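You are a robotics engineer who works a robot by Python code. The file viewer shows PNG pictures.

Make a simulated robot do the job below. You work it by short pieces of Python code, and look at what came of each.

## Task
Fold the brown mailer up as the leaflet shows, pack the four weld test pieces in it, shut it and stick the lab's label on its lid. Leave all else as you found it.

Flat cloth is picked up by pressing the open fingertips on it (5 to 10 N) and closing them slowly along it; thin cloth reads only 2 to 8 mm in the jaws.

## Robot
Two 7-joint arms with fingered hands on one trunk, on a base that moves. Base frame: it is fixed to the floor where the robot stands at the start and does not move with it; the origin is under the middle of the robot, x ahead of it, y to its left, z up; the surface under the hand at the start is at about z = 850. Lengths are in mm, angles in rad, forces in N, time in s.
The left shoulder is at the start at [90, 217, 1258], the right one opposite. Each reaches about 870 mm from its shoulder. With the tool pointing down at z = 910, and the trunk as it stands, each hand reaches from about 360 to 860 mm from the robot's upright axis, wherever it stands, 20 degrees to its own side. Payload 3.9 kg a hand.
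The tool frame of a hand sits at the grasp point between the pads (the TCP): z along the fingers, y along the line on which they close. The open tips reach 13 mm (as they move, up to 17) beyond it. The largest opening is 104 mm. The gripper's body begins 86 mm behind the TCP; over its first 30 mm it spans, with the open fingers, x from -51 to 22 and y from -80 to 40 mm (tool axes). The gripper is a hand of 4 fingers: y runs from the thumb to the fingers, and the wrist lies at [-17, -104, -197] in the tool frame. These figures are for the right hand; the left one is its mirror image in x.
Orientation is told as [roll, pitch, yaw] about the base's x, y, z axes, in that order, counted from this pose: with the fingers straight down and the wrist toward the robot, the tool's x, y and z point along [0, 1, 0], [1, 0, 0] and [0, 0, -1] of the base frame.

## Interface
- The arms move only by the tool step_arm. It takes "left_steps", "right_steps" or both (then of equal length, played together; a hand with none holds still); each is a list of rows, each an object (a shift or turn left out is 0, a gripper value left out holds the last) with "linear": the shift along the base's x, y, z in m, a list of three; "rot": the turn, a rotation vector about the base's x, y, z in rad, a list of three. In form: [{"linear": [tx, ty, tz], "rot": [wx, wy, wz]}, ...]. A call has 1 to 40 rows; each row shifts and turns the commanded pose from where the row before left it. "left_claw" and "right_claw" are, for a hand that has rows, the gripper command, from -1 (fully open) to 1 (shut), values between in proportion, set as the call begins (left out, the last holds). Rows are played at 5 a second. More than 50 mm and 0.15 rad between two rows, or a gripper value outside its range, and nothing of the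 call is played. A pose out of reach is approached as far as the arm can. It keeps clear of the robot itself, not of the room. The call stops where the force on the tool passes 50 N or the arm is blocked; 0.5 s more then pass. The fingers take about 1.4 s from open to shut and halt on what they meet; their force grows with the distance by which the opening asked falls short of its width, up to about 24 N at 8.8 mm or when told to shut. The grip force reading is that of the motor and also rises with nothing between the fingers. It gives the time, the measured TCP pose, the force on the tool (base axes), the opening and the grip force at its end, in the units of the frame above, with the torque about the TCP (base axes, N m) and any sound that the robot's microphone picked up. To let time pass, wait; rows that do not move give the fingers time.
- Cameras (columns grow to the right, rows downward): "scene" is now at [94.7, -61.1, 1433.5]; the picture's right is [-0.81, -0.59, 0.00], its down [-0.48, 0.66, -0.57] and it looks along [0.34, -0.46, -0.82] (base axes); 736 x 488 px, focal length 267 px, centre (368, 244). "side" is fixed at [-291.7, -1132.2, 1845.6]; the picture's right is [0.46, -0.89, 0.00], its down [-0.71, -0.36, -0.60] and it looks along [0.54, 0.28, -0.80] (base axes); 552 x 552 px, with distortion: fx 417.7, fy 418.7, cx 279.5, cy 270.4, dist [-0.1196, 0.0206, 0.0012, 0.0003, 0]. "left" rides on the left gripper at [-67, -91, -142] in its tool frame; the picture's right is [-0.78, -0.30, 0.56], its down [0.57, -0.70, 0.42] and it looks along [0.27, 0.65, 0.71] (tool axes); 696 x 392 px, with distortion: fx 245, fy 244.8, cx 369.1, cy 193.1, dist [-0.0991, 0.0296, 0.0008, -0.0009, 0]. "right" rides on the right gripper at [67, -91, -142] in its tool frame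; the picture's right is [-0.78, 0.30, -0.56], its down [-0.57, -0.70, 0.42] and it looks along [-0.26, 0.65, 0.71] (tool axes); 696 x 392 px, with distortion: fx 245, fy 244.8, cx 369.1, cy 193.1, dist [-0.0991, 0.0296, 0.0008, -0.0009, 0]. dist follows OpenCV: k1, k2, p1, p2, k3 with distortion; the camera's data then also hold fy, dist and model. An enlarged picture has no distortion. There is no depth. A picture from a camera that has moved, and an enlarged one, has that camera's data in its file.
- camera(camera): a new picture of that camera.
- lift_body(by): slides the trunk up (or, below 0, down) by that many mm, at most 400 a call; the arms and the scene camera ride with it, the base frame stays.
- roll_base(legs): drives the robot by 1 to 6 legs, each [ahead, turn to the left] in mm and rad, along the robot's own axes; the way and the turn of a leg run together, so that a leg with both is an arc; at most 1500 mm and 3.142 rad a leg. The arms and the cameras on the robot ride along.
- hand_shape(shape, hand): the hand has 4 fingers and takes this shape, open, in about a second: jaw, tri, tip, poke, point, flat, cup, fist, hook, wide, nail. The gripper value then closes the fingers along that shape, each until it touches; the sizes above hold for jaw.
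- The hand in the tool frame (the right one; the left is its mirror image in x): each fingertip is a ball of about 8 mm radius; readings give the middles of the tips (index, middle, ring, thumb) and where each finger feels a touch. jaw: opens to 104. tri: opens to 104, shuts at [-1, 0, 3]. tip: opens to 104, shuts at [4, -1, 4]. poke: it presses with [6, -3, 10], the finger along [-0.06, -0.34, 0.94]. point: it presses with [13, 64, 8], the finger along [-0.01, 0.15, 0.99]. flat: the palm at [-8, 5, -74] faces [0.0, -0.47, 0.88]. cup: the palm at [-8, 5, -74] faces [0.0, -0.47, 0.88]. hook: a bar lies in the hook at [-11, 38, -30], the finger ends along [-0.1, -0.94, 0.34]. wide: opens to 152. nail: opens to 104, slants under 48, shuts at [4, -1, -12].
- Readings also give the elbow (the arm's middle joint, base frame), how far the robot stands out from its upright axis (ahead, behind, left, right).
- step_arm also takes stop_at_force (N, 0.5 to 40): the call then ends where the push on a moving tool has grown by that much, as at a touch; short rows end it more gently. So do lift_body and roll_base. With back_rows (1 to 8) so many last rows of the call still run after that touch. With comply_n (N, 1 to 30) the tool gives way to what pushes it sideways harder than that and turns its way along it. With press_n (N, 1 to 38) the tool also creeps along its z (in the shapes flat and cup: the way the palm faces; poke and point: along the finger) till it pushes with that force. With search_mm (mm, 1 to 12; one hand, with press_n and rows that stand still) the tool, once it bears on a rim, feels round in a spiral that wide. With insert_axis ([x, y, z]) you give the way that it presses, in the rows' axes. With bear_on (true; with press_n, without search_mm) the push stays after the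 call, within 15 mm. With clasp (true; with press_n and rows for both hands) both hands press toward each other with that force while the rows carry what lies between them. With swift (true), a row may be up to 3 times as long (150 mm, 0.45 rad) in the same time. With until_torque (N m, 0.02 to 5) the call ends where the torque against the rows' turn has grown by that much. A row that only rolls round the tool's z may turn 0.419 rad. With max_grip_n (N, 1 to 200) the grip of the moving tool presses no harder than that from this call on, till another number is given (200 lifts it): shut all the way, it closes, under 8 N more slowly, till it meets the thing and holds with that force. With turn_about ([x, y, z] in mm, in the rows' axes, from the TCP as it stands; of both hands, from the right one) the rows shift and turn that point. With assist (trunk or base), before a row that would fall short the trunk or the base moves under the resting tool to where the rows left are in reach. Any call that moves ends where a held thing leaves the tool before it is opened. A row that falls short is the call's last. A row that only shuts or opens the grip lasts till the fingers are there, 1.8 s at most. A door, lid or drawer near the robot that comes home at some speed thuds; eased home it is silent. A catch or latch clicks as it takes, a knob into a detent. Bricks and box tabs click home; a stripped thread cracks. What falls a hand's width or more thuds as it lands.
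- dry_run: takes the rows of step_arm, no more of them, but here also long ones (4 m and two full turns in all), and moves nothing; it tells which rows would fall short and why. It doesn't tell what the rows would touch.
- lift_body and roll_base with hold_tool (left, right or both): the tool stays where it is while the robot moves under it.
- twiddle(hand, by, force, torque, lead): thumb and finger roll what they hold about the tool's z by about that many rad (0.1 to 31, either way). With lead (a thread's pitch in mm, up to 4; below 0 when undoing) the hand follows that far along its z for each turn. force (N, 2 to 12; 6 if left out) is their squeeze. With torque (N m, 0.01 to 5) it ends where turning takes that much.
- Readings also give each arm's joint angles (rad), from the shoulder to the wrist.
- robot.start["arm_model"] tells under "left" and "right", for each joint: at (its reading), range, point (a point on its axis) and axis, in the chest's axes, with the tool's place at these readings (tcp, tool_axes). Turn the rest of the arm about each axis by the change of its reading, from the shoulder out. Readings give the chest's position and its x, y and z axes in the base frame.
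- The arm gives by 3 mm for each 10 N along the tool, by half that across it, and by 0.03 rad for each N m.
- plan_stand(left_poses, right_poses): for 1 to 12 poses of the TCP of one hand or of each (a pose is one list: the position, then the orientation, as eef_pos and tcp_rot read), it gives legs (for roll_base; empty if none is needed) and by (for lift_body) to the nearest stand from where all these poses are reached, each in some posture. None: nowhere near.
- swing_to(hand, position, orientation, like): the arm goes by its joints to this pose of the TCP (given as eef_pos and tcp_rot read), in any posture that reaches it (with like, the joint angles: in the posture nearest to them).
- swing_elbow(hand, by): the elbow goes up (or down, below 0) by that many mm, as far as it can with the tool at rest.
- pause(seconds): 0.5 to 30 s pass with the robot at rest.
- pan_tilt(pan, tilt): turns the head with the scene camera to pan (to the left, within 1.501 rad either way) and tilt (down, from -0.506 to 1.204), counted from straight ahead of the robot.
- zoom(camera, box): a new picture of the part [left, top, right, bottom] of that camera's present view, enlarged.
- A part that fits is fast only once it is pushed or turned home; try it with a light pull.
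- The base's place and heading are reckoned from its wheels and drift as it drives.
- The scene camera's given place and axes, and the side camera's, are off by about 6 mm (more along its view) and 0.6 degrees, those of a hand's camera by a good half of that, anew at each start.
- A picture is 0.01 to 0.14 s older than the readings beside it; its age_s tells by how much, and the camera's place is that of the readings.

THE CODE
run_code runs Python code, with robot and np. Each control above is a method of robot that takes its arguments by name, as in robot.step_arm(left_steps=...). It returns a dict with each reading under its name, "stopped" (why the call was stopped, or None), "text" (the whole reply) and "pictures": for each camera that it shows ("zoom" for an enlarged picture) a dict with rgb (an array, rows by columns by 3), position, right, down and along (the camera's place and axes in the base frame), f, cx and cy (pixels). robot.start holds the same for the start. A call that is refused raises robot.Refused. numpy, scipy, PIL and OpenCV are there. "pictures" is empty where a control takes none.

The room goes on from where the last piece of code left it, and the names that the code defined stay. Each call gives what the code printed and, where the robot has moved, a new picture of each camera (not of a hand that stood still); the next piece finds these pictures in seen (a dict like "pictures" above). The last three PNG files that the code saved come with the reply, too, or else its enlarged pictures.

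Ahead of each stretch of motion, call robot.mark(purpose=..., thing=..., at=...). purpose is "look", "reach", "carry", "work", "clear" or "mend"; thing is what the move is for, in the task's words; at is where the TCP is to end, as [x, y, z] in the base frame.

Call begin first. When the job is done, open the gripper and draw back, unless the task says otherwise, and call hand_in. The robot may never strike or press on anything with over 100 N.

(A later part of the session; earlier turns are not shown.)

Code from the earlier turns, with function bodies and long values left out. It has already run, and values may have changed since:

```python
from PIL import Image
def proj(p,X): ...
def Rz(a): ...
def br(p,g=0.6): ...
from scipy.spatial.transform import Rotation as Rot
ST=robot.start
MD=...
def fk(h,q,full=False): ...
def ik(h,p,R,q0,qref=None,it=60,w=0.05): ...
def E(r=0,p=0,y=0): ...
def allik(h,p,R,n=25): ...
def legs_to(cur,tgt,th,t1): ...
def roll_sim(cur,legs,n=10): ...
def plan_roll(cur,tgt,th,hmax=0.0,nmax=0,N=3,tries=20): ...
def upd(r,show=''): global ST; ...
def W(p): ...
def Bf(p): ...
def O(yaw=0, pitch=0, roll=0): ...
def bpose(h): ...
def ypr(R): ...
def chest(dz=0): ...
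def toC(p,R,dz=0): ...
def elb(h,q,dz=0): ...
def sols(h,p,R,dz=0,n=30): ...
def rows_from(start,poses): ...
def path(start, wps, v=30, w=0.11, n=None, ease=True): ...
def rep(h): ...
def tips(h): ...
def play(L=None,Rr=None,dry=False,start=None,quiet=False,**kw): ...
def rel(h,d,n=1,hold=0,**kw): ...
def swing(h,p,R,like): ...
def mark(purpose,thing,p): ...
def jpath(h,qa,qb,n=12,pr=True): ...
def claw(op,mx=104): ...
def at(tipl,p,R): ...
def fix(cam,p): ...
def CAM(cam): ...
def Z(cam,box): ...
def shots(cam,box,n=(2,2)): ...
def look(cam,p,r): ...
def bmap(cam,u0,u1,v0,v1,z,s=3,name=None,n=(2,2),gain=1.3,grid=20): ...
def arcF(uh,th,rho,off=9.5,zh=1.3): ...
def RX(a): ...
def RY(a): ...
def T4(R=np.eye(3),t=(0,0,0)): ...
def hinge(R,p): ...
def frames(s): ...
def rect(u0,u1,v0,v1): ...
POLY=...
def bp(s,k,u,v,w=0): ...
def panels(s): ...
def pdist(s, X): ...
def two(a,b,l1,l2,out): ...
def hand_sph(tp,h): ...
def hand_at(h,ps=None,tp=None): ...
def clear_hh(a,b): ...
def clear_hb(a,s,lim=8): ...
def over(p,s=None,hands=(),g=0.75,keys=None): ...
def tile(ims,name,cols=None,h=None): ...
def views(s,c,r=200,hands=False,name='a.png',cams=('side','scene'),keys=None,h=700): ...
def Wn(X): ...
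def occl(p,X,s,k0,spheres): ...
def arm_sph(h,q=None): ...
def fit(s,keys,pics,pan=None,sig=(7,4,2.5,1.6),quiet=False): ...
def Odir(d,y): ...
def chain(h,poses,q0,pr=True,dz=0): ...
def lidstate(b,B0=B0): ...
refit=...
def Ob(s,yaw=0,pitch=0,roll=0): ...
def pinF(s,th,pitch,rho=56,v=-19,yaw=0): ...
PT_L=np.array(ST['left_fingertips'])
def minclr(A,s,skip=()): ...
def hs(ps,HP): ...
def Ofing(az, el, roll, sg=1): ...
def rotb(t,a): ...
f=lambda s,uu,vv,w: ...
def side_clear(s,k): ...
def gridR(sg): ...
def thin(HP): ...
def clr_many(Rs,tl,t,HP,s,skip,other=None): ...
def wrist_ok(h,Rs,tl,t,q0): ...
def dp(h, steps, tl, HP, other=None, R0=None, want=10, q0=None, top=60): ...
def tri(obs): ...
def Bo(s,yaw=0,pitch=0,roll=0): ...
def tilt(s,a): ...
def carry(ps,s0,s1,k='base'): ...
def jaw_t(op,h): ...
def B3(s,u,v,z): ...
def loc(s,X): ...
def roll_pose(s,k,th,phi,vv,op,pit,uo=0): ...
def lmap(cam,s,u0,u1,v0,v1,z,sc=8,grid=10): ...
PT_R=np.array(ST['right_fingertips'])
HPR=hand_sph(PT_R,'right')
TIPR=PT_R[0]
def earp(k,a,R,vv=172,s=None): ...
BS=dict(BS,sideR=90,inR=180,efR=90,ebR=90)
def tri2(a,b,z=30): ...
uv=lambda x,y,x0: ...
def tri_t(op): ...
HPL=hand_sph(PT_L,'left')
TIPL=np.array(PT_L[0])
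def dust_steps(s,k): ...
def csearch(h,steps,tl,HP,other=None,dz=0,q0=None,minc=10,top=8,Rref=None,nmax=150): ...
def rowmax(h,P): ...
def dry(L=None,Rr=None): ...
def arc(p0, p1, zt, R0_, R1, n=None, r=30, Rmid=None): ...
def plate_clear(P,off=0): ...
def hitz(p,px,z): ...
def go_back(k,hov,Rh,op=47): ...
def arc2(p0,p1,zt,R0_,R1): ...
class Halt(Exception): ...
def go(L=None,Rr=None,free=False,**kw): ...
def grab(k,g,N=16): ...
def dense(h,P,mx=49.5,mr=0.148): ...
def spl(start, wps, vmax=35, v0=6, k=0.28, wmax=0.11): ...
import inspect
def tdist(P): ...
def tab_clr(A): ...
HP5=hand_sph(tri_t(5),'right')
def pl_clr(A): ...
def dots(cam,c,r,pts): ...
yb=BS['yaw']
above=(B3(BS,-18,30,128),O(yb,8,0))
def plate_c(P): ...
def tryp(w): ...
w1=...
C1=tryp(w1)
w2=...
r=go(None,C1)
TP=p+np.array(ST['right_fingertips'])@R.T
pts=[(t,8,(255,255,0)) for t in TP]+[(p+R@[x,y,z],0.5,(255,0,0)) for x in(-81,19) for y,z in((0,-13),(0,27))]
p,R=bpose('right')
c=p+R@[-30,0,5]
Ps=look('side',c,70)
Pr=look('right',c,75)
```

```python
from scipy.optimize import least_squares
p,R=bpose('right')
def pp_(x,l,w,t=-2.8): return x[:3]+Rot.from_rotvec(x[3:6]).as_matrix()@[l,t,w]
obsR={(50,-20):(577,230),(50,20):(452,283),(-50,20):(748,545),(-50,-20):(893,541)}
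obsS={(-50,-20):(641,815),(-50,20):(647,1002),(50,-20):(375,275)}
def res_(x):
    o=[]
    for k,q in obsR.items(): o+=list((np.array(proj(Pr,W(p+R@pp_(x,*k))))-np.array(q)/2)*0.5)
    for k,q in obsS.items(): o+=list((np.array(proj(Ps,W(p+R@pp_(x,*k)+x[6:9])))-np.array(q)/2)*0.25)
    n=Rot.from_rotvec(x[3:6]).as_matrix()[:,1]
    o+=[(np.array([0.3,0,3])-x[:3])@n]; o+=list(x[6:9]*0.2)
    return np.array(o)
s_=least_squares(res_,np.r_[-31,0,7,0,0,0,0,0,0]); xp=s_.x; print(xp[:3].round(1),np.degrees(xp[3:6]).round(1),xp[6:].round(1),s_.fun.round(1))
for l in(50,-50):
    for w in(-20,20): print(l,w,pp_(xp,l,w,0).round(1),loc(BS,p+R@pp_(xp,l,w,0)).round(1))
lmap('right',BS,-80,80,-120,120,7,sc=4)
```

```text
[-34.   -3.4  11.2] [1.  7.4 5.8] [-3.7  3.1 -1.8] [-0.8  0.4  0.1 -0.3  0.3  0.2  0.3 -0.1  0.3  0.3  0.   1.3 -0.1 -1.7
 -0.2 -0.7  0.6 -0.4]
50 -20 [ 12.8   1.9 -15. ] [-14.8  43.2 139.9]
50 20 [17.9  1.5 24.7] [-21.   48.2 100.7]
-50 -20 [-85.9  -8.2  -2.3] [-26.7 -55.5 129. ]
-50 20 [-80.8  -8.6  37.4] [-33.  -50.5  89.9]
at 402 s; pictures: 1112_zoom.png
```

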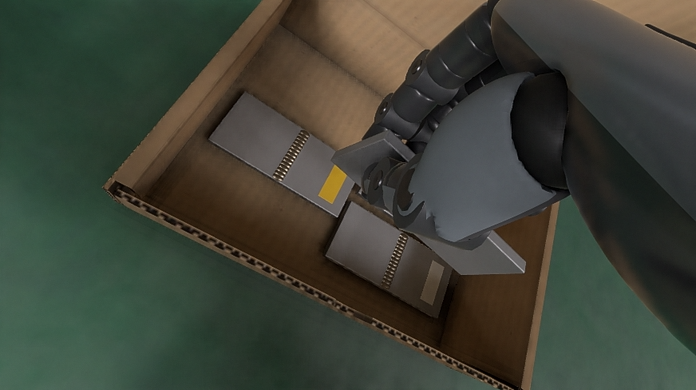

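```python
Rrel=Rot.from_rotvec(xp[3:6]).as_matrix(); edge=pp_(xp,0,20,0)
HPc=hand_sph(ST['right_fingertips'],'right'); HP18=hand_sph(tri_t(18),'right')
q0=np.array(ST['right_joint angles'])
for lean in(-15,-22,-30):
    for u0 in (30,40,50,58):
        for v0 in (42,):
            Rt=O(BS['yaw'],lean,0)@Rrel.T; ps=at(edge,B3(BS,u0,v0,3.5),Rt)
            q,ep,er=ik('right',*toC(*ps),q0,qref=q0,it=40)
            print(lean,u0,v0,ps[0].round(),minclr(hs(ps,HPc),BS,skip=[('base',''),('table','')]),clear_hb(hs(ps,HP18),BS,12),round(ep,1),q.round(2))
```

```text
-15 30 42 [18. 60. 29.] (5.7, 'inL-idx') ['base-thtip 11', 'ebL-idx 9', 'sideL-idx 11', 'spL-idx 5', 'inL-idx 5'] 0.0 [ 0.55  0.28 -1.31  1.8  -0.33 -1.48  1.25]
-15 40 42 [28. 61. 29.] (5.7, 'inL-idx') ['base-thtip 11', 'back-idx 12', 'back-mid 10', 'lid-mid 11', 'ebL-idx 9', 'sideL-idx 11', 'spL-idx 5', 'inL-idx 5'] 0.0 [ 0.56  0.27 -1.3   1.78 -0.32 -1.47  1.25]
-15 50 42 [38. 62. 29.] (5.7, 'inL-idx') ['base-thtip 11', 'back-idx 2', 'back-idxtip 10', 'back-mid -0', 'back-midtip 8', 'lid-idx 6', 'lid-mid 1', 'ebL-idx 9', 'dustL-idx 11', 'sideL-idx 11', 'spL-idx 5', 'inL-idx 5'] 0.0 [ 0.58  0.26 -1.28  1.75 -0.3  -1.45  1.24]
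-15 58 42 [46. 63. 29.] (-1.5, 'back-mid') ['base-thtip 11', 'back-idx -6', 'back-idxtip 2', 'back-mid -8', 'back-midtip 1', 'back-ring 5', 'lid-idx -1', 'lid-mid -6', 'lid-ring 6', 'ebL-idx 9', 'dustL-idx 6', 'sideL-idx 11', 'spL-idx 5', 'inL-idx 5'] 0.0 [ 0.59  0.26 -1.27  1.73 -0.29 -1.43  1.23]
-22 30 42 [15. 60. 28.] (5.7, 'inL-idx') ['base-thtip 8', 'ebL-idx 10', 'sideL-idx 11', 'spL-idx 5', 'inL-idx 5', 'table-thtip 11'] 0.0 [ 0.56  0.31 -1.39  1.79 -0.47 -1.46  1.36]
-22 40 42 [25. 61. 28.] (5.7, 'inL-idx') ['base-thtip 8', 'ebL-idx 9', 'sideL-idx 11', 'spL-idx 5', 'inL-idx 5', 'table-thtip 11'] 0.0 [ 0.57  0.3  -1.37  1.77 -0.45 -1.44  1.35]
-22 50 42 [35. 62. 28.] (5.7, 'inL-idx') ['base-thtip 8', 'back-idx 7', 'back-mid 7', 'lid-mid 9', 'ebL-idx 9', 'sideL-idx 11', 'spL-idx 5', 'inL-idx 5', 'table-thtip 11'] 0.0 [ 0.58  0.3  -1.36  1.74 -0.44 -1.42  1.35]
-22 58 42 [43. 63. 28.] (5.7, 'inL-idx') ['base-thtip 8', 'back-idx -0', 'back-idxtip 5', 'back-mid -1', 'back-midtip 4', 'lid-idx 5', 'lid-mid 1', 'ebL-idx 9', 'dustL-idx 12', 'sideL-idx 11', 'spL-idx 5', 'inL-idx 5', 'table-thtip 11'] 0.0 [ 0.58  0.29 -1.35  1.72 -0.43 -1.41  1.34]
-30 30 42 [12. 59. 27.] (5.2, 'spL-idx') ['base-th 7', 'base-thtip 5', 'front-palm 10', 'front-thenar 9', 'ebL-idx 10', 'sideL-idx 11', 'spL-idx 5', 'spL-thenar 12', 'inL-idx 5', 'inL-thenar 12', 'table-th 10', 'table-thtip 7'] 0.0 [ 0.58  0.33 -1.48  1.75 -0.61 -1.47  1.49]
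-30 40 42 [22. 61. 27.] (5.2, 'spL-idx') ['base-th 7', 'base-thtip 5', 'front-palm 10', 'front-wrist 7', 'ebL-idx 10', 'sideL-idx 11', 'spL-idx 5', 'spL-thenar 12', 'inL-idx 5', 'inL-thenar 12', 'table-th 10', 'table-thtip 7'] 0.0 [ 0.59  0.33 -1.47  1.73 -0.6  -1.44  1.49]
-30 50 42 [31. 62. 27.] (2.0, 'front-wrist') ['base-th 7', 'base-thtip 5', 'front-wrist 2', 'ebL-idx 9', 'sideL-idx 11', 'spL-idx 5', 'spL-thenar 12', 'inL-idx 5', 'inL-thenar 12', 'table-th 10', 'table-thtip 7'] 0.0 [ 0.59  0.32 -1.45  1.71 -0.59 -1.42  1.49]
-30 58 42 [39. 63. 27.] (-1.0, 'front-wrist') ['base-th 7', 'base-thtip 5', 'front-wrist -1', 'back-idx 6', 'back-idxtip 9', 'back-mid 6', 'back-midtip 8', 'lid-mid 11', 'ebL-idx 9', 'sideL-idx 11', 'spL-idx 5', 'spL-thenar 12', 'inL-idx 5', 'inL-thenar 12', 'table-th 10', 'table-thtip 7'] 0.0 [ 0.6   0.32 -1.44  1.69 -0.58 -1.41  1.48]
at 402 s; pictures: none, as the robot has not moved
```

```python
HP30=hand_sph(tri_t(30),'right'); fb=np.array([np.cos(np.radians(yb)),np.sin(np.radians(yb)),0])
for lean in(-12,-16,-20):
  for u0 in (10,18):
    Rt=O(BS['yaw'],lean,0)@Rrel.T; ps=at(edge,B3(BS,u0+3,-2,9),Rt); p2=(ps[0]-14*fb+[0,0,8],Rt)
    print(lean,u0,ps[0].round(),clear_hb(hs(ps,HPc),BS,20),'|',clear_hb(hs(p2,HP30),BS,16))
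a=lmap('right',BS,-80,80,-120,120,7,sc=4); print(type(a)); 
try: a.save('a.png')
except Exception as e: print(e)
```

```text
-12 10 [ 8. 15. 35.] ['base-thtip 20'] | ['front-th 12', 'front-thenar 11']
-12 18 [16. 16. 35.] ['base-thtip 20'] | []
-16 10 [ 6. 14. 35.] ['base-thtip 19'] | ['front-th 6', 'front-thenar 5']
-16 18 [14. 15. 35.] ['base-thtip 19'] | ['front-th 14', 'front-thenar 13']
-20 10 [ 4. 14. 34.] ['base-thtip 17', 'front-thenar 14'] | ['front-th 1', 'front-thenar -1']
-20 18 [12. 15. 34.] ['base-thtip 17'] | ['front-th 9', 'front-thenar 7']
<class 'PIL.Image.Image'>
at 402 s; pictures: a.png
```

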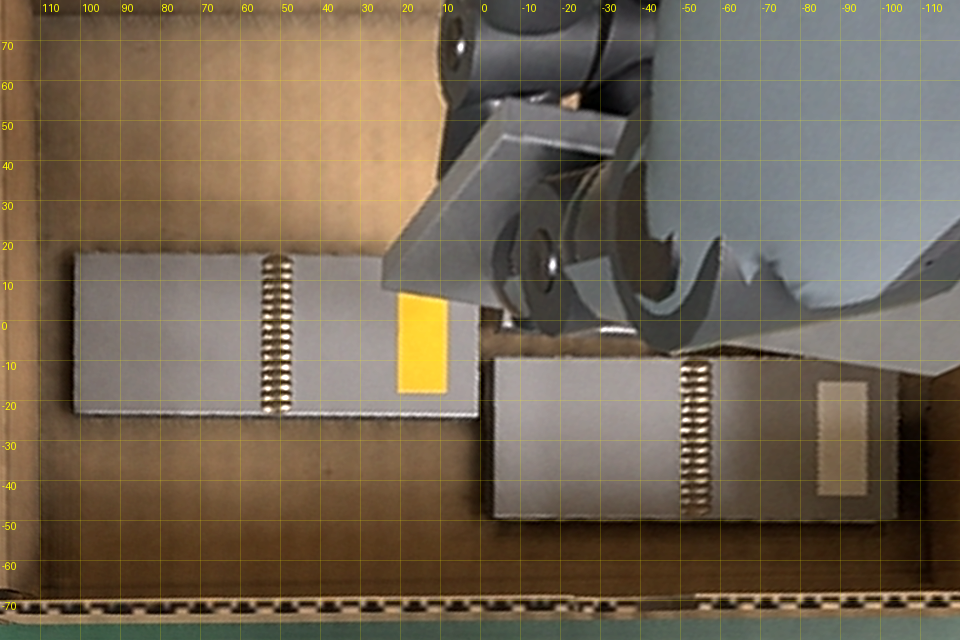

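```python
Rt=O(BS['yaw'],-15,0)@Rrel.T; ps=at(edge,B3(BS,15,-3,8.5),Rt); p,R=bpose('right')
DN=spl((p,R),[(np.r_[ps[0][:2]+[-6,-1],85],O(yb,-6,0)@Rrel.T),(ps[0]+[0,0,7],Rt)],vmax=24,v0=5,k=0.3)
for x in DN: print(x[0].round(),clear_hb(hs(x,HPc),BS,15))
rl=(ps[0]-15*fb+[0,0,9],O(yb,-2,0)@Rrel.T); HP26=hand_sph(tri_t(26),'right'); print(clear_hb(hs((ps[0],Rt),HP26),BS,20),clear_hb(hs(rl,HP26),BS,20))
if dry(None,DN+[ps,rl]):
    mark('carry','blue weld test piece',ps[0])
    go(None,DN)
    p,R=bpose('right')
    r=play(None,[(p+[0,0,-2.5*k],R) for k in range(1,6)],stop_at_force=1.5); print(r['stopped'],r['right_fingertips'],r.get('right_touch'))
    look('right',ps[0]+[0,-25,-10],70); look('side',ps[0]+[0,-25,-10],110)
```

```text
[-16.   9. 123.] []
[-13.  10. 120.] []
[ -9.  10. 115.] []
[ -5.  11. 106.] []
[-0. 12. 94.] []
[ 4. 13. 80.] []
[ 6. 13. 67.] []
[ 7. 14. 56.] []
[ 8. 14. 48.] []
[ 8. 14. 41.] []
['base-thtip 16', 'table-thtip 18'] ['front-th 20']
['every row is in reach']
  > right_touch: [[7.2, 2.8, 3.5], [-11.8, 1.2, 4.3], -, [-0.2, -2.6, 2.3]]
right t=405 pos [ 8.1 12.7 41.5] ypr [ 12.6 -15.8  -8.9] F [ 0.1  0.4 -3.1] T [0.11 0.   0.01] open 1.7 grip 24.5 q [ 0.47  0.42 -1.27  1.98 -0.36 -1.48  1.2 ]
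STOPPED: stopped in row 4 (right hand): the force on the tool changed by as much as was asked; the commanded pose now lies on the row's line, as far along as the tool got
  > right_touch: [[7.5, 3.3, 4.4], [-10.5, 1.6, 3.8], -, [0.2, -2.9, 2.1]]
right t=406 pos [ 9.7 12.6 34.9] ypr [ 12.7 -15.9  -8.8] F [-0.  -0.1 -1.1] T [ 0.01  0.02 -0.01] open 1.7 grip 24.0 q [ 0.46  0.42 -1.27  1.96 -0.36 -1.47  1.21]
stopped in row 4 (right hand): the force on the tool changed by as much as was asked; the commanded pose now lies on the row's line, as far along as the tool got [[6.8, 8.0, 4.5], [-10.9, 7.3, 4.2], [-30.3, -3.8, -65.3], [0.5, -8.5, 3.2]] [[7.5, 3.3, 4.4], [-10.5, 1.6, 3.8], None, [0.2, -2.9, 2.1]]
at 406 s; pictures: scene, right, side, 1121_zoom.png, 1123_zoom.png
```

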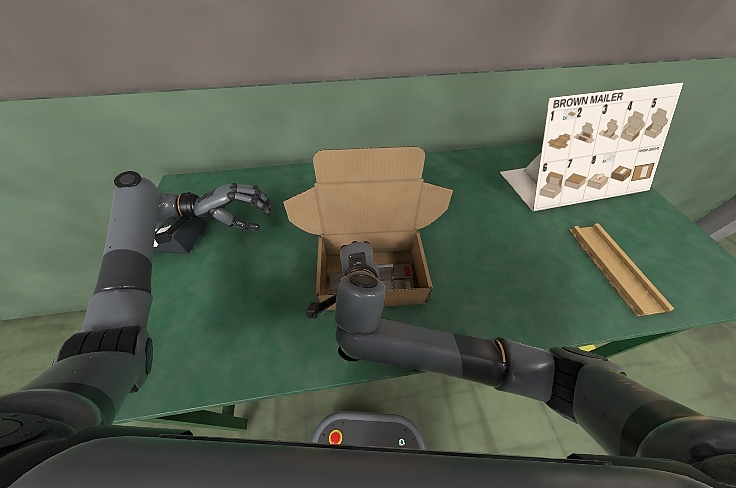

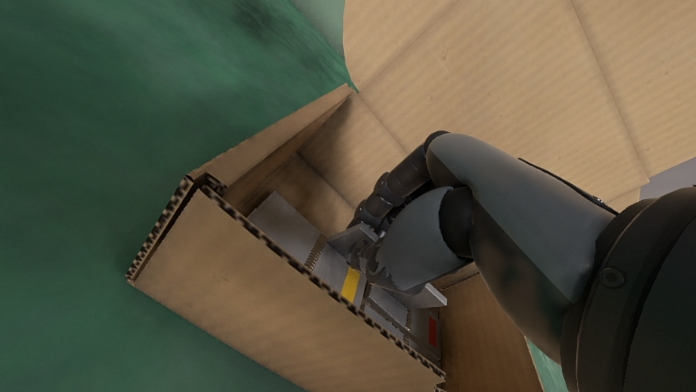

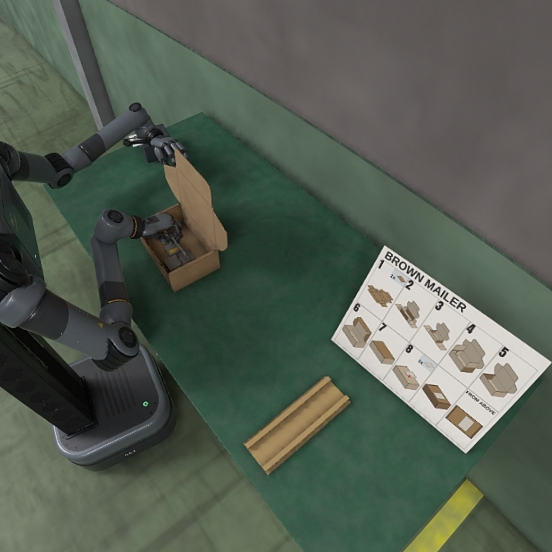

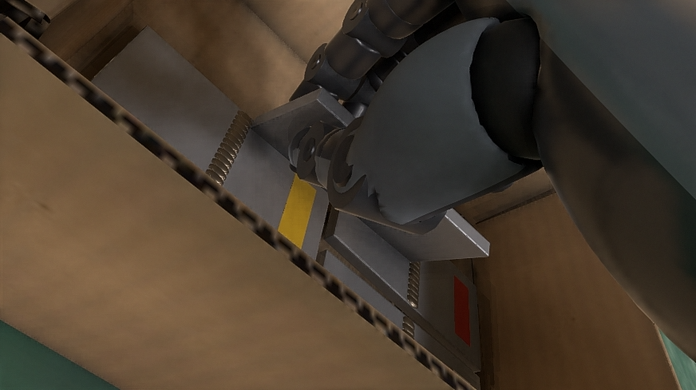

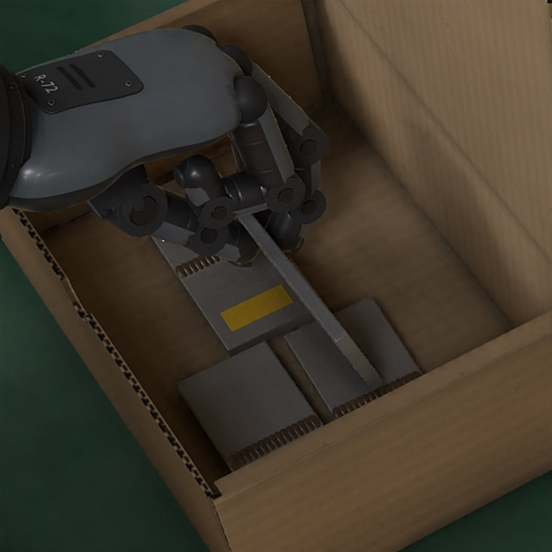

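```python
p,R=bpose('right')
mark('clear','blue weld test piece',p-15*fb+[0,0,60])
r=play(None,[(p+[0,0,-0.8],R)]*3,right_claw=claw(26)); print(r['stopped'],r['right_fingertips'],r.get('right_touch'))
p,R=bpose('right')
rl=(p-15*fb+[0,0,9],O(yb,-2,0)@Rrel.T)
r=play(None,spl((p,R),[rl],vmax=12,v0=5,k=0.3,wmax=0.06)); print(r['stopped'],r['right_fingertips'],r.get('right_touch'))
look('right',ps[0]+[0,-25,-10],70); look('side',ps[0]+[0,-25,-10],110)
```

```text
right t=408 pos [ 8.4 12.2 34.3] ypr [ 12.7 -15.9  -8.8] F [-0.3 -0.3 -0.4] T [-0.01  0.    0.03] open 26.1 grip 0.0 q [ 0.46  0.42 -1.27  1.96 -0.37 -1.47  1.21]
None [[8.9, 21.0, 4.1], [-10.9, 21.1, 4.0], [-29.8, -7.7, -54.2], [0.3, -21.4, 3.0]] None
right t=409 pos [-5.6  9.5 44.5] ypr [12.6 -2.6 -7.4] F [0.  0.1 0.1] T [ 0.03  0.02 -0.03] open 26.2 grip 0.1 q [ 0.48  0.35 -1.16  2.01 -0.1  -1.62  1.06]
None [[8.9, 21.0, 4.1], [-10.9, 21.1, 4.0], [-29.8, -7.7, -54.2], [0.3, -21.4, 3.0]] None
at 409 s; pictures: scene, right, side, 1128_zoom.png, 1130_zoom.png
```

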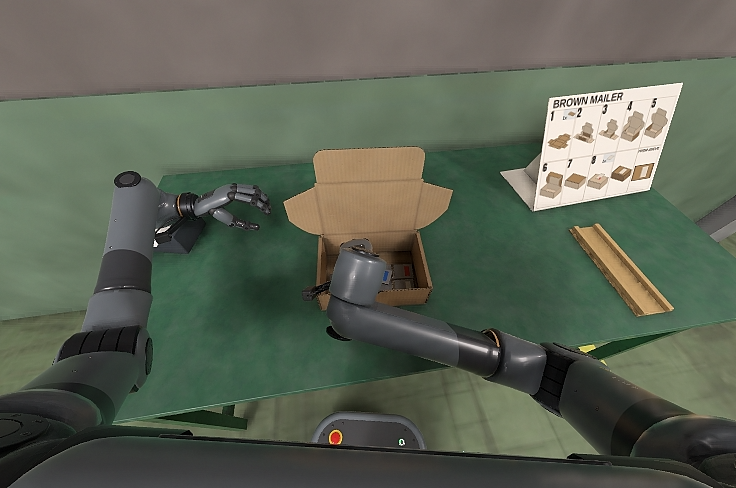

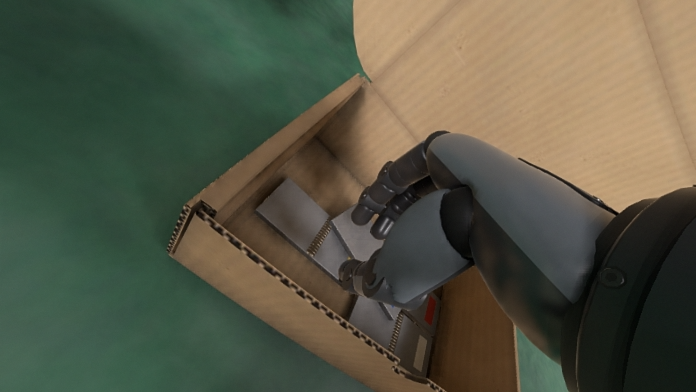

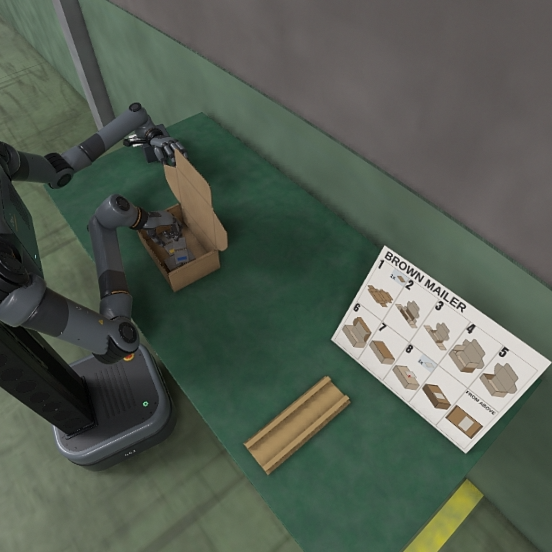

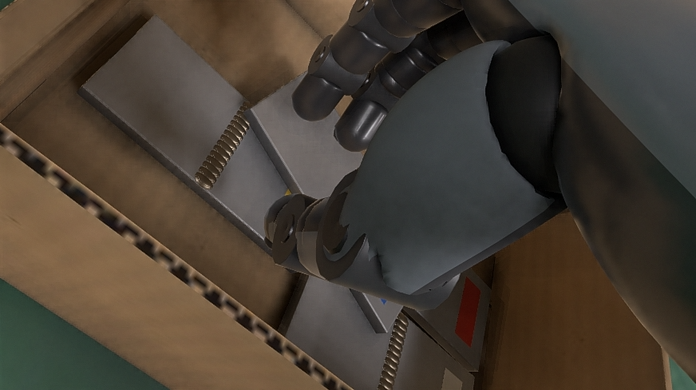

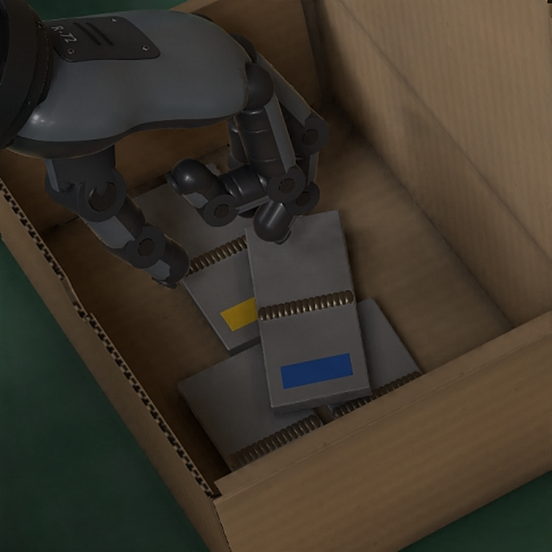

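```python
print({k:np.round(POLY[k],1).tolist() for k in ('lid','dustL','tuck','front','back')})
refit(['u','v','yaw','back','lid','dustL','dustR','tuck','front'],c=[50,-15,140],r=230,h=800)
print(BS)
c=CAM('scene'); z=Z('scene',[530,135,670,215]); Image.fromarray(z['rgb']).resize((1400,int(1400*z['rgb'].shape[0]/z['rgb'].shape[1])),Image.LANCZOS).save('b.png')
```

```text
{'lid': [[154.5, -110.5], [154.5, 110.5], [304.0, 110.5], [304.0, -110.5]], 'dustL': [[157.0, 110.0], [159.0, 122.0], [166.0, 135.0], [180.0, 151.0], [198.0, 165.0], [220.0, 179.0], [272.5, 179.0], [297.0, 110.0]], 'tuck': [[304, -105], [356, -105], [370, -99], [376, -85], [376, 85], [370, 99], [356, 105], [304, 105]], 'front': [[-155.0, -118.5], [-155.0, 118.5], [-76.5, 118.5], [-76.5, -118.5]], 'back': [[76.5, -118.5], [76.5, 118.5], [154.5, 118.5], [154.5, -118.5]]}
{'u': 4.9, 'v': -19.4, 'yaw': 6.7, 'back': 85.3, 'lid': 0.8, 'dustL': 12.5, 'dustR': 1.8, 'tuck': -0.2, 'front': 88.9} n 1464 med 0.7
{'u': 4.9, 'v': -19.4, 'yaw': 6.7, 'front': 88.9, 'back': 85.3, 'lid': 0.8, 'dustL': 12.5, 'tuck': -0.2, 'dustR': 1.8, 'ebL': 90, 'efL': 90, 'z': 0, 'pitch': 0, 'roll': 0, 'sideL': 90, 'inL': 180, 'ebR': 90, 'efR': 90, 'sideR': 90, 'inR': 180}
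at 409 s; pictures: a.png, b.png
```

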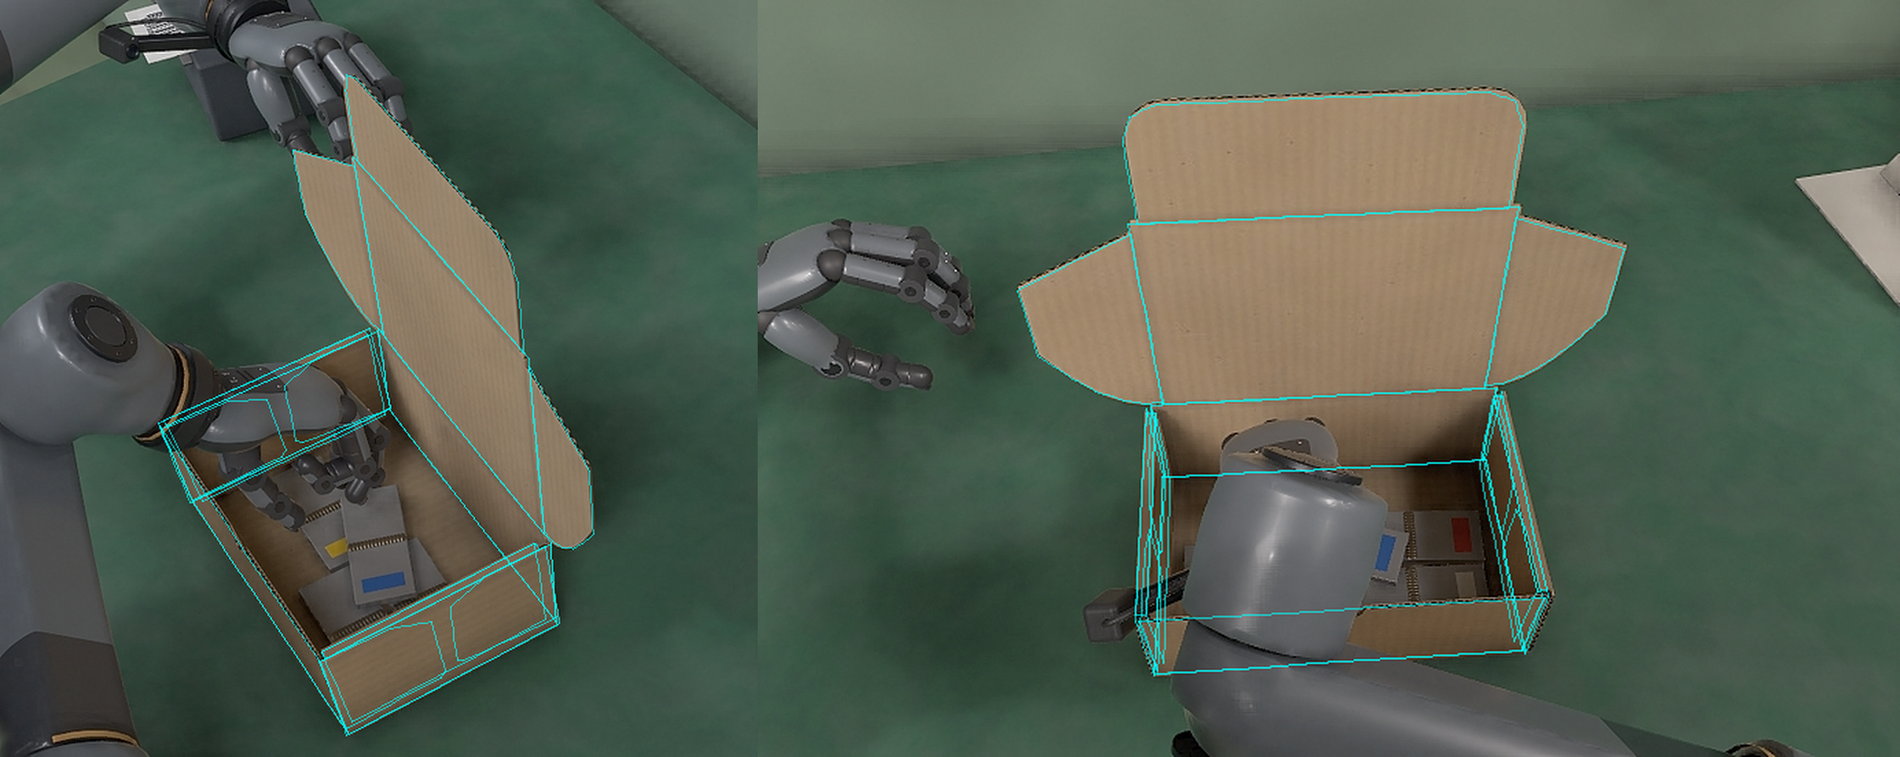

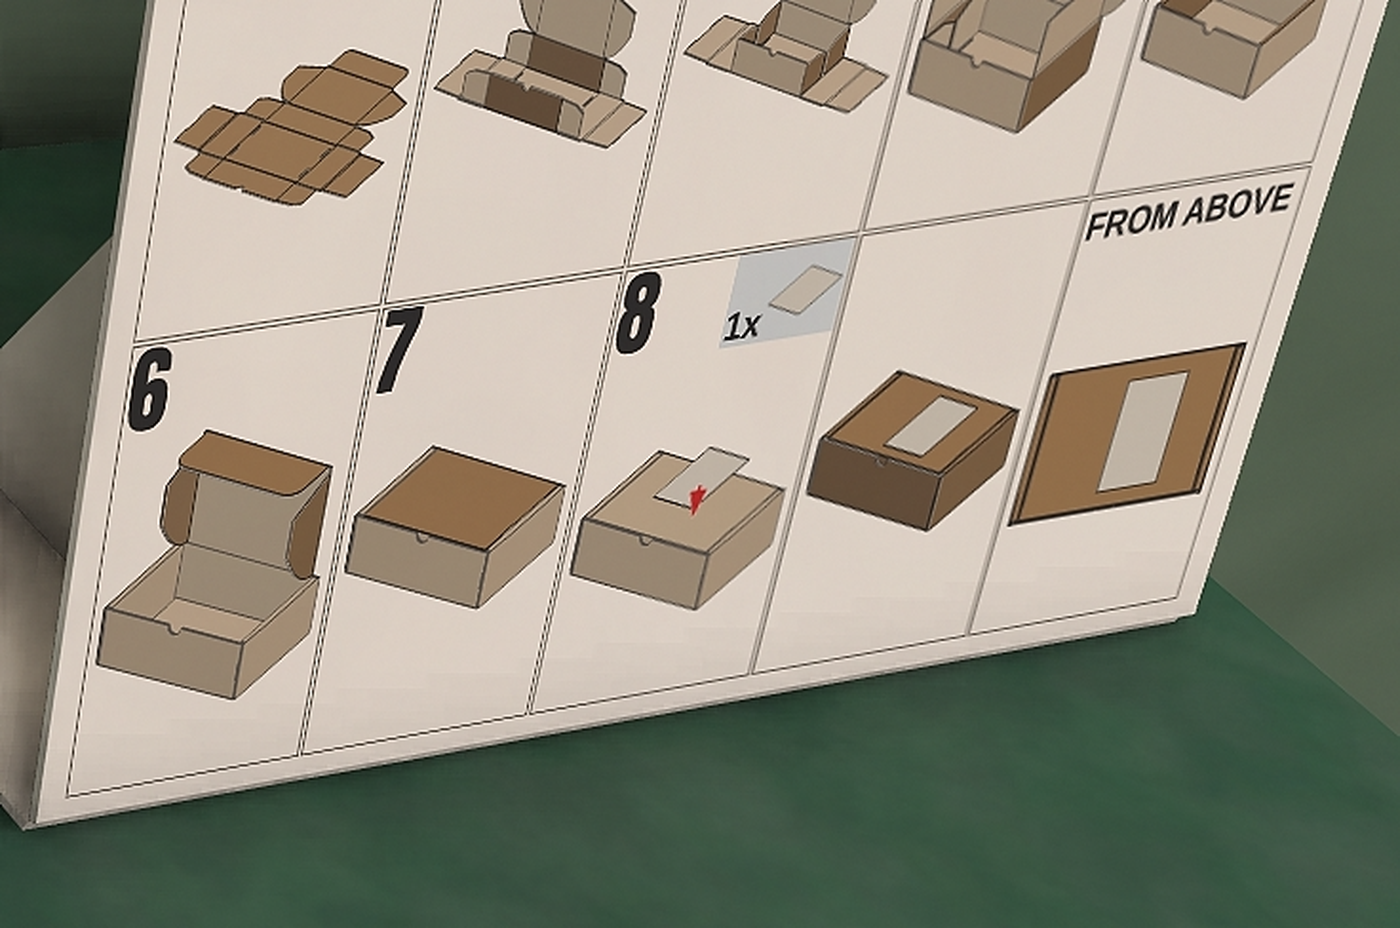

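```python
print(np.round(PT_L,1).tolist(),TIPL,np.round(PT_R,1).tolist(),TIPR)
Yb=Rz(np.radians(BS['yaw']))
def sd(a): return np.interp(a,[0,45,70,92],[50,56,80,110]),np.interp(a,[0,45,70,92],[45,45,42,34])
def dpose(k,a,lid,ori,s0=None,gap=0,SD=None,other=None):
    sg=1 if k=='L' else -1; s0=s0 or BS; ss=dict(s0,**{'dust'+k:a,'lid':lid})
    if other is not None: ss['dust'+('R' if k=='L' else 'L')]=other
    s,d=SD or sd(a); t=bp(ss,'dust'+k,154.5+s,sg*(110+d),-9.3-gap); R=Yb@Ofing(*ori,sg)
    n=frames(ss)['dust'+k][:3,2]
    return at(TIPL if k=='L' else TIPR,t,R),ss,R.T@n
NAILP=np.array([[4,5.7,7.2],[-4,5.7,7.2],[4,8.5,0],[-4,8.5,0]])
def evalori(k,o0,o1,q0):
    h='left' if k=='L' else 'right'; HP=HPL if k=='L' else HPR; q=np.array(q0,float); mc=(99,''); mg=9; qs=[]; ez=999
    for a,lid,f_,gap in ((BS['dust'+k],1,0,10),(30,3,0.25,0),(60,3,0.6,0),(92,1,1,0),(92,28,1,0),(92,54,1,0)):
        ori=np.array(o0)*(1-f_)+np.array(o1)*f_; ps,ss,c=dpose(k,a,lid,ori,gap=gap,other=92 if lid>5 else None)
        m=minclr(hs(ps,HP),ss,[('dust'+k,'idx')]); mc=min(mc,m)
        A=hs(ps,HP); sel=(A[2]=='idx'); dd=(pdist(ss,A[0][sel])['dust'+k]-A[1][sel]-1.3).min()
        if dd<-1.5: mc=min(mc,(round(dd,1),'shaft'))
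        if mc[0]<5: return None
        q,ep,er=ik(h,*toC(*ps),q,qref=np.array(q0),it=30)
        if ep>2 or er>0.02: return None
        mg=min(mg,np.minimum(q-MD[h]['rng'][:,0],MD[h]['rng'][:,1]-q).min()); qs.append(q.round(2).tolist()); ez=min(ez,elb(h,q)[0][2])
    return round(float(mg),2),mc,round(float((NAILP@c).max()),1),round(ez),qs[0],qs[-1]
import time
t0=time.time(); out=[]
qL=ST['left_joint angles']
for el in (0,15,30,45):
    for roll in (45,70,90,115,140):
        for az1 in (20,35):
            e=evalori('L',(0,el,roll),(az1,el,roll),qL)
            if e: print(el,roll,az1,*e)
print(time.time()-t0)
```

```text
[[-13.8, 63.8, 0.3], [10.5, -6.9, -55.2], [30.5, -10.0, -61.5], [-18.5, 29.5, -26.0]] [-13.8  63.8   0.3] [[13.6, 62.8, 0.5], [-11.3, -7.2, -55.7], [-29.8, -9.9, -62.6], [19.4, 30.1, -26.1]] [13.6 62.8  0.5]
15 115 20 0.06 (9.9, 'dustL-thtip') 7.1 112 [-0.22, 0.26, 0.23, 1.92, 1.82, -1.06, -0.31] [-0.85, 0.01, -0.06, 2.37, 1.7, -0.71, -0.56]
15 115 35 0.03 (6.7, 'sideL-mid') 5.3 112 [-0.22, 0.26, 0.23, 1.92, 1.82, -1.06, -0.31] [-0.94, 0.08, -0.23, 2.4, 1.94, -0.32, -0.9]
30 115 35 0.03 (7.4, 'dustL-thtip') 5.8 106 [-0.21, 0.2, 0.26, 2.08, 1.46, -1.17, -0.17] [-0.99, 0.13, -0.53, 2.48, 0.29, -0.17, 0.39]
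30 140 20 0.12 (14.9, 'dustL-thtip') 9.1 109 [-0.05, 0.34, 0.27, 1.75, 1.86, -1.28, -0.76] [-0.69, 0.01, 0.1, 2.33, 1.63, -0.97, -0.84]
0.974909782409668
at 409 s; pictures: none, as the robot has not moved
```

```python
def okpose(k,ori,stages,minc=8):
    HP=HPL if k=='L' else HPR; mc=(99,'')
    for a,lid,gap in stages:
        ps,ss,c=dpose(k,a,lid,ori,gap=gap,other=92 if lid>5 else None); A=hs(ps,HP)
        mc=min(mc,minclr(A,ss,[('dust'+k,'idx')])); sel=(A[2]=='idx'); dd=(pdist(ss,A[0][sel])['dust'+k]-A[1][sel]-1.3).min()
        if dd<-1.5 or mc[0]<minc: return None
    return mc,round(float((NAILP@c).max()),1)
def ikm(k,ori,stages,q0,dz):
    h='left' if k=='L' else 'right'; q=np.array(q0,float); mg=9; qs=[]
    for a,lid,gap in stages:
        ps,ss,c=dpose(k,a,lid,ori,gap=gap); q,ep,er=ik(h,*toC(*ps,dz),q,qref=np.array(q0),it=36)
        if ep>2 or er>0.02: return -1,[],0
        mg=min(mg,np.minimum(q-MD[h]['rng'][:,0],MD[h]['rng'][:,1]-q).min()); qs.append(q.round(2).tolist())
    return round(float(mg),2),qs,round(elb(h,q,dz)[0][2])
END=((92,1,0),(92,28,0),(92,54,0)); STA=((0,1,10),(12,1,0),(30,3,0))
for nm,stg,azs in (('END',END,(10,20,30,45,60)),('START',STA,(-15,-5,5))):
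  print(nm)
  for az in azs:
    for el in (0,15,30,45,60):
        for roll in (45,70,90,105,120,135,150):
            e=okpose('L',(az,el,roll),stg)
            if e and (e[1]<7.5 or nm=='START'):
                m=[ikm('L',(az,el,roll),stg,qL,dz) for dz in (0,100)]
                if max(x[0] for x in m)>0.15: print(az,el,roll,e,[(x[0],x[2]) for x in m],m[1][1][-1:] )
```

```text
END
10 0 90 ((15.6, 'sideL-ring'), 6.4) [(0.03, 173), (0.31, 257)] [[-0.7, 0.23, -0.08, 2.04, 2.05, -0.7, -0.36]]
20 15 120 ((14.5, 'sideL-th'), 7.3) [(0.1, 167), (0.35, 243)] [[-0.68, -0.05, 0.07, 1.94, 1.96, -0.9, -0.99]]
30 15 120 ((10.6, 'sideL-mid'), 6.2) [(0.03, 183), (0.25, 257)] [[-0.76, -0.15, 0.02, 1.97, 2.01, -0.79, -1.13]]
45 45 70 ((8.9, 'dustL-thtip'), -0.1) [(0.1, 114), (0.27, 240)] [[-0.62, 0.06, -0.83, 2.19, -0.94, -1.15, 2.12]]
60 45 70 ((9.0, 'dustL-thtip'), -2.5) [(0.05, 99), (0.34, 208)] [[-0.32, 0.14, -0.95, 2.07, -0.92, -1.55, 2.51]]
START
-15 15 105 ((8.9, 'dustL-thtip'), 2.8) [(0.6, 128), (0.72, 218)] [[-0.13, 0.37, 0.16, 1.59, 1.91, -1.27, -0.39]]
-15 15 120 ((13.5, 'dustL-thtip'), 4.1) [(0.66, 123), (0.53, 217)] [[0.01, 0.33, 0.2, 1.33, 2.0, -1.45, -0.74]]
-15 30 120 ((9.9, 'dustL-thtip'), 4.6) [(0.65, 128), (0.65, 221)] [[-0.05, 0.39, 0.17, 1.57, 1.81, -1.34, -0.67]]
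-15 30 135 ((15.2, 'dustL-thtip'), 6.0) [(0.54, 131), (0.46, 226)] [[0.1, 0.38, 0.19, 1.31, 1.9, -1.52, -0.99]]
-15 30 150 ((20.4, 'dustL-thtip'), 7.4) [(0.35, 138), (0.24, 244)] [[0.3, 0.38, 0.21, 0.99, 1.91, -1.72, -1.3]]
-15 45 135 ((10.6, 'dustL-thtip'), 6.2) [(0.57, 139), (0.58, 230)] [[0.03, 0.45, 0.15, 1.56, 1.72, -1.42, -0.89]]
-15 45 150 ((16.5, 'dustL-thtip'), 7.5) [(0.42, 148), (0.4, 241)] [[0.2, 0.46, 0.13, 1.32, 1.79, -1.58, -1.19]]
-15 60 150 ((10.8, 'dustL-thtip'), 7.2) [(0.45, 159), (0.51, 246)] [[0.14, 0.53, 0.07, 1.57, 1.62, -1.49, -1.06]]
-5 15 105 ((8.6, 'dustL-thtip'), 1.2) [(0.45, 115), (0.67, 213)] [[-0.25, 0.27, 0.17, 1.74, 1.83, -1.11, -0.37]]
-5 15 120 ((11.8, 'dustL-thtip'), 2.6) [(0.65, 115), (0.65, 208)] [[-0.13, 0.25, 0.22, 1.51, 1.97, -1.28, -0.73]]
-5 30 120 ((8.9, 'dustL-thtip'), 3.0) [(0.48, 115), (0.69, 212)] [[-0.19, 0.29, 0.2, 1.73, 1.73, -1.19, -0.62]]
-5 30 135 ((12.8, 'dustL-thtip'), 4.6) [(0.68, 119), (0.64, 214)] [[-0.05, 0.32, 0.22, 1.5, 1.87, -1.35, -0.95]]
-5 30 150 ((17.3, 'dustL-thtip'), 6.1) [(0.53, 123), (0.44, 222)] [[0.12, 0.33, 0.25, 1.25, 1.92, -1.54, -1.24]]
-5 45 135 ((8.5, 'dustL-thtip'), 4.7) [(0.52, 123), (0.73, 218)] [[-0.11, 0.36, 0.18, 1.74, 1.63, -1.27, -0.81]]
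-5 45 150 ((13.3, 'dustL-thtip'), 6.2) [(0.58, 133), (0.58, 226)] [[0.04, 0.41, 0.18, 1.52, 1.76, -1.42, -1.11]]
5 0 90 ((9.2, 'dustL-thtip'), -2.0) [(0.31, 113), (0.62, 220)] [[-0.4, 0.24, 0.08, 1.86, 1.91, -0.85, -0.11]]
5 15 90 ((8.0, 'dustL-thtip'), -1.7) [(0.16, 112), (0.27, 210)] [[-0.38, -0.13, 0.24, 2.05, 1.27, -1.13, 0.05]]
5 15 105 ((9.7, 'dustL-thtip'), -0.4) [(0.32, 109), (0.53, 210)] [[-0.36, 0.12, 0.17, 1.87, 1.71, -0.98, -0.35]]
5 15 120 ((11.2, 'dustL-thtip'), 1.1) [(0.51, 111), (0.56, 205)] [[-0.25, 0.16, 0.23, 1.65, 1.93, -1.12, -0.74]]
5 30 120 ((9.2, 'dustL-thtip'), 1.4) [(0.34, 106), (0.55, 208)] [[-0.3, 0.15, 0.21, 1.88, 1.59, -1.07, -0.57]]
5 30 135 ((11.4, 'dustL-thtip'), 3.1) [(0.52, 111), (0.62, 207)] [[-0.18, 0.22, 0.24, 1.67, 1.8, -1.19, -0.92]]
5 30 150 ((14.7, 'dustL-thtip'), 4.7) [(0.69, 112), (0.62, 210)] [[-0.03, 0.26, 0.27, 1.45, 1.9, -1.37, -1.21]]
5 45 150 ((11.0, 'dustL-thtip'), 4.8) [(0.54, 119), (0.73, 215)] [[-0.1, 0.33, 0.21, 1.7, 1.68, -1.27, -1.04]]
at 409 s; pictures: none, as the robot has not moved
```

```python
p,R=bpose('right'); A=hand_at('right')
for dz in (0,30,60,100): print(dz,clear_hb((A[0]+[0,0,dz],A[1],A[2]),BS,18))
def tpose(t,lid,ori,r=56,v=-40,gap=0,s0=None):
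    ss=dict(s0 or BS,tuck=t,lid=lid,dustL=90,dustR=90); x=bp(ss,'tuck',304+r,v,-9.3-gap); R=Yb@Ofing(*ori,-1)
    return at(TIPR,x,R),ss,R.T@frames(ss)['tuck'][:3,2]
TS=((0,42,8),(0,42,0),(35,44,0),(70,44,0),(104,44,0),(104,58,0),(104,70,0),(100,74,0))
qR=np.array(ST['left_joint angles'])*[1,1,-1,1,-1,1,-1]; print(MD['left']['rng'],qR)
qR=np.array([-0.06,1.01,-0.27,2.02,1.06,-0.92,-0.22])
for v in (-30,-70):
 for az in (-15,0,15):
  for el in (30,45,60):
    for roll in (140,160,180,200,220):
        mc=(99,''); nl=-9
        for t,l,g in TS:
            ps,ss,c=tpose(t,l,(az,el,roll),v=v,gap=g); A=hs(ps,HPR); mc=min(mc,minclr(A,ss,[('tuck','idx'),('front','idx')])); sel=A[2]=='idx'
            dd=(pdist(ss,A[0][sel])['tuck']-A[1][sel]-1.3).min()
            if dd<-2: mc=min(mc,(round(dd,1),'shaft'))
            nl=max(nl,(NAILP@c).max())
            if mc[0]<4: break
        if mc[0]<4: continue
        q=qR.copy(); mg=9
        for t,l,g in TS[::2]+TS[-1:]:
            ps,ss,c=tpose(t,l,(az,el,roll),v=v,gap=g); q,ep,er=ik('right',*toC(*ps,100),q,qref=qR,it=36)
            mg=min(mg,np.minimum(q-MD['right']['rng'][:,0],MD['right']['rng'][:,1]-q).min()) if ep<2 and er<0.02 else -1
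        print(v,az,el,roll,mc,round(nl,1),round(mg,2),q.round(2))
```

```text
0 []
30 []
60 []
100 []
[[-1.15192  2.96706]
 [-0.40143  2.56563]
 [-2.56563  2.56563]
 [ 0.03491  2.51327]
 [-2.86234  2.86234]
 [-2.00713  2.00713]
 [-3.00197  3.00197]] [ 0.377  0.569 -0.284  1.194 -1.897 -1.649  1.155]
-70 15 60 140 (7.0, 'tuck-thtip') 9.5 -1 [-0.44  0.8  -0.44  2.23  1.2  -0.47 -0.49]
at 409 s; pictures: none, as the robot has not moved
```

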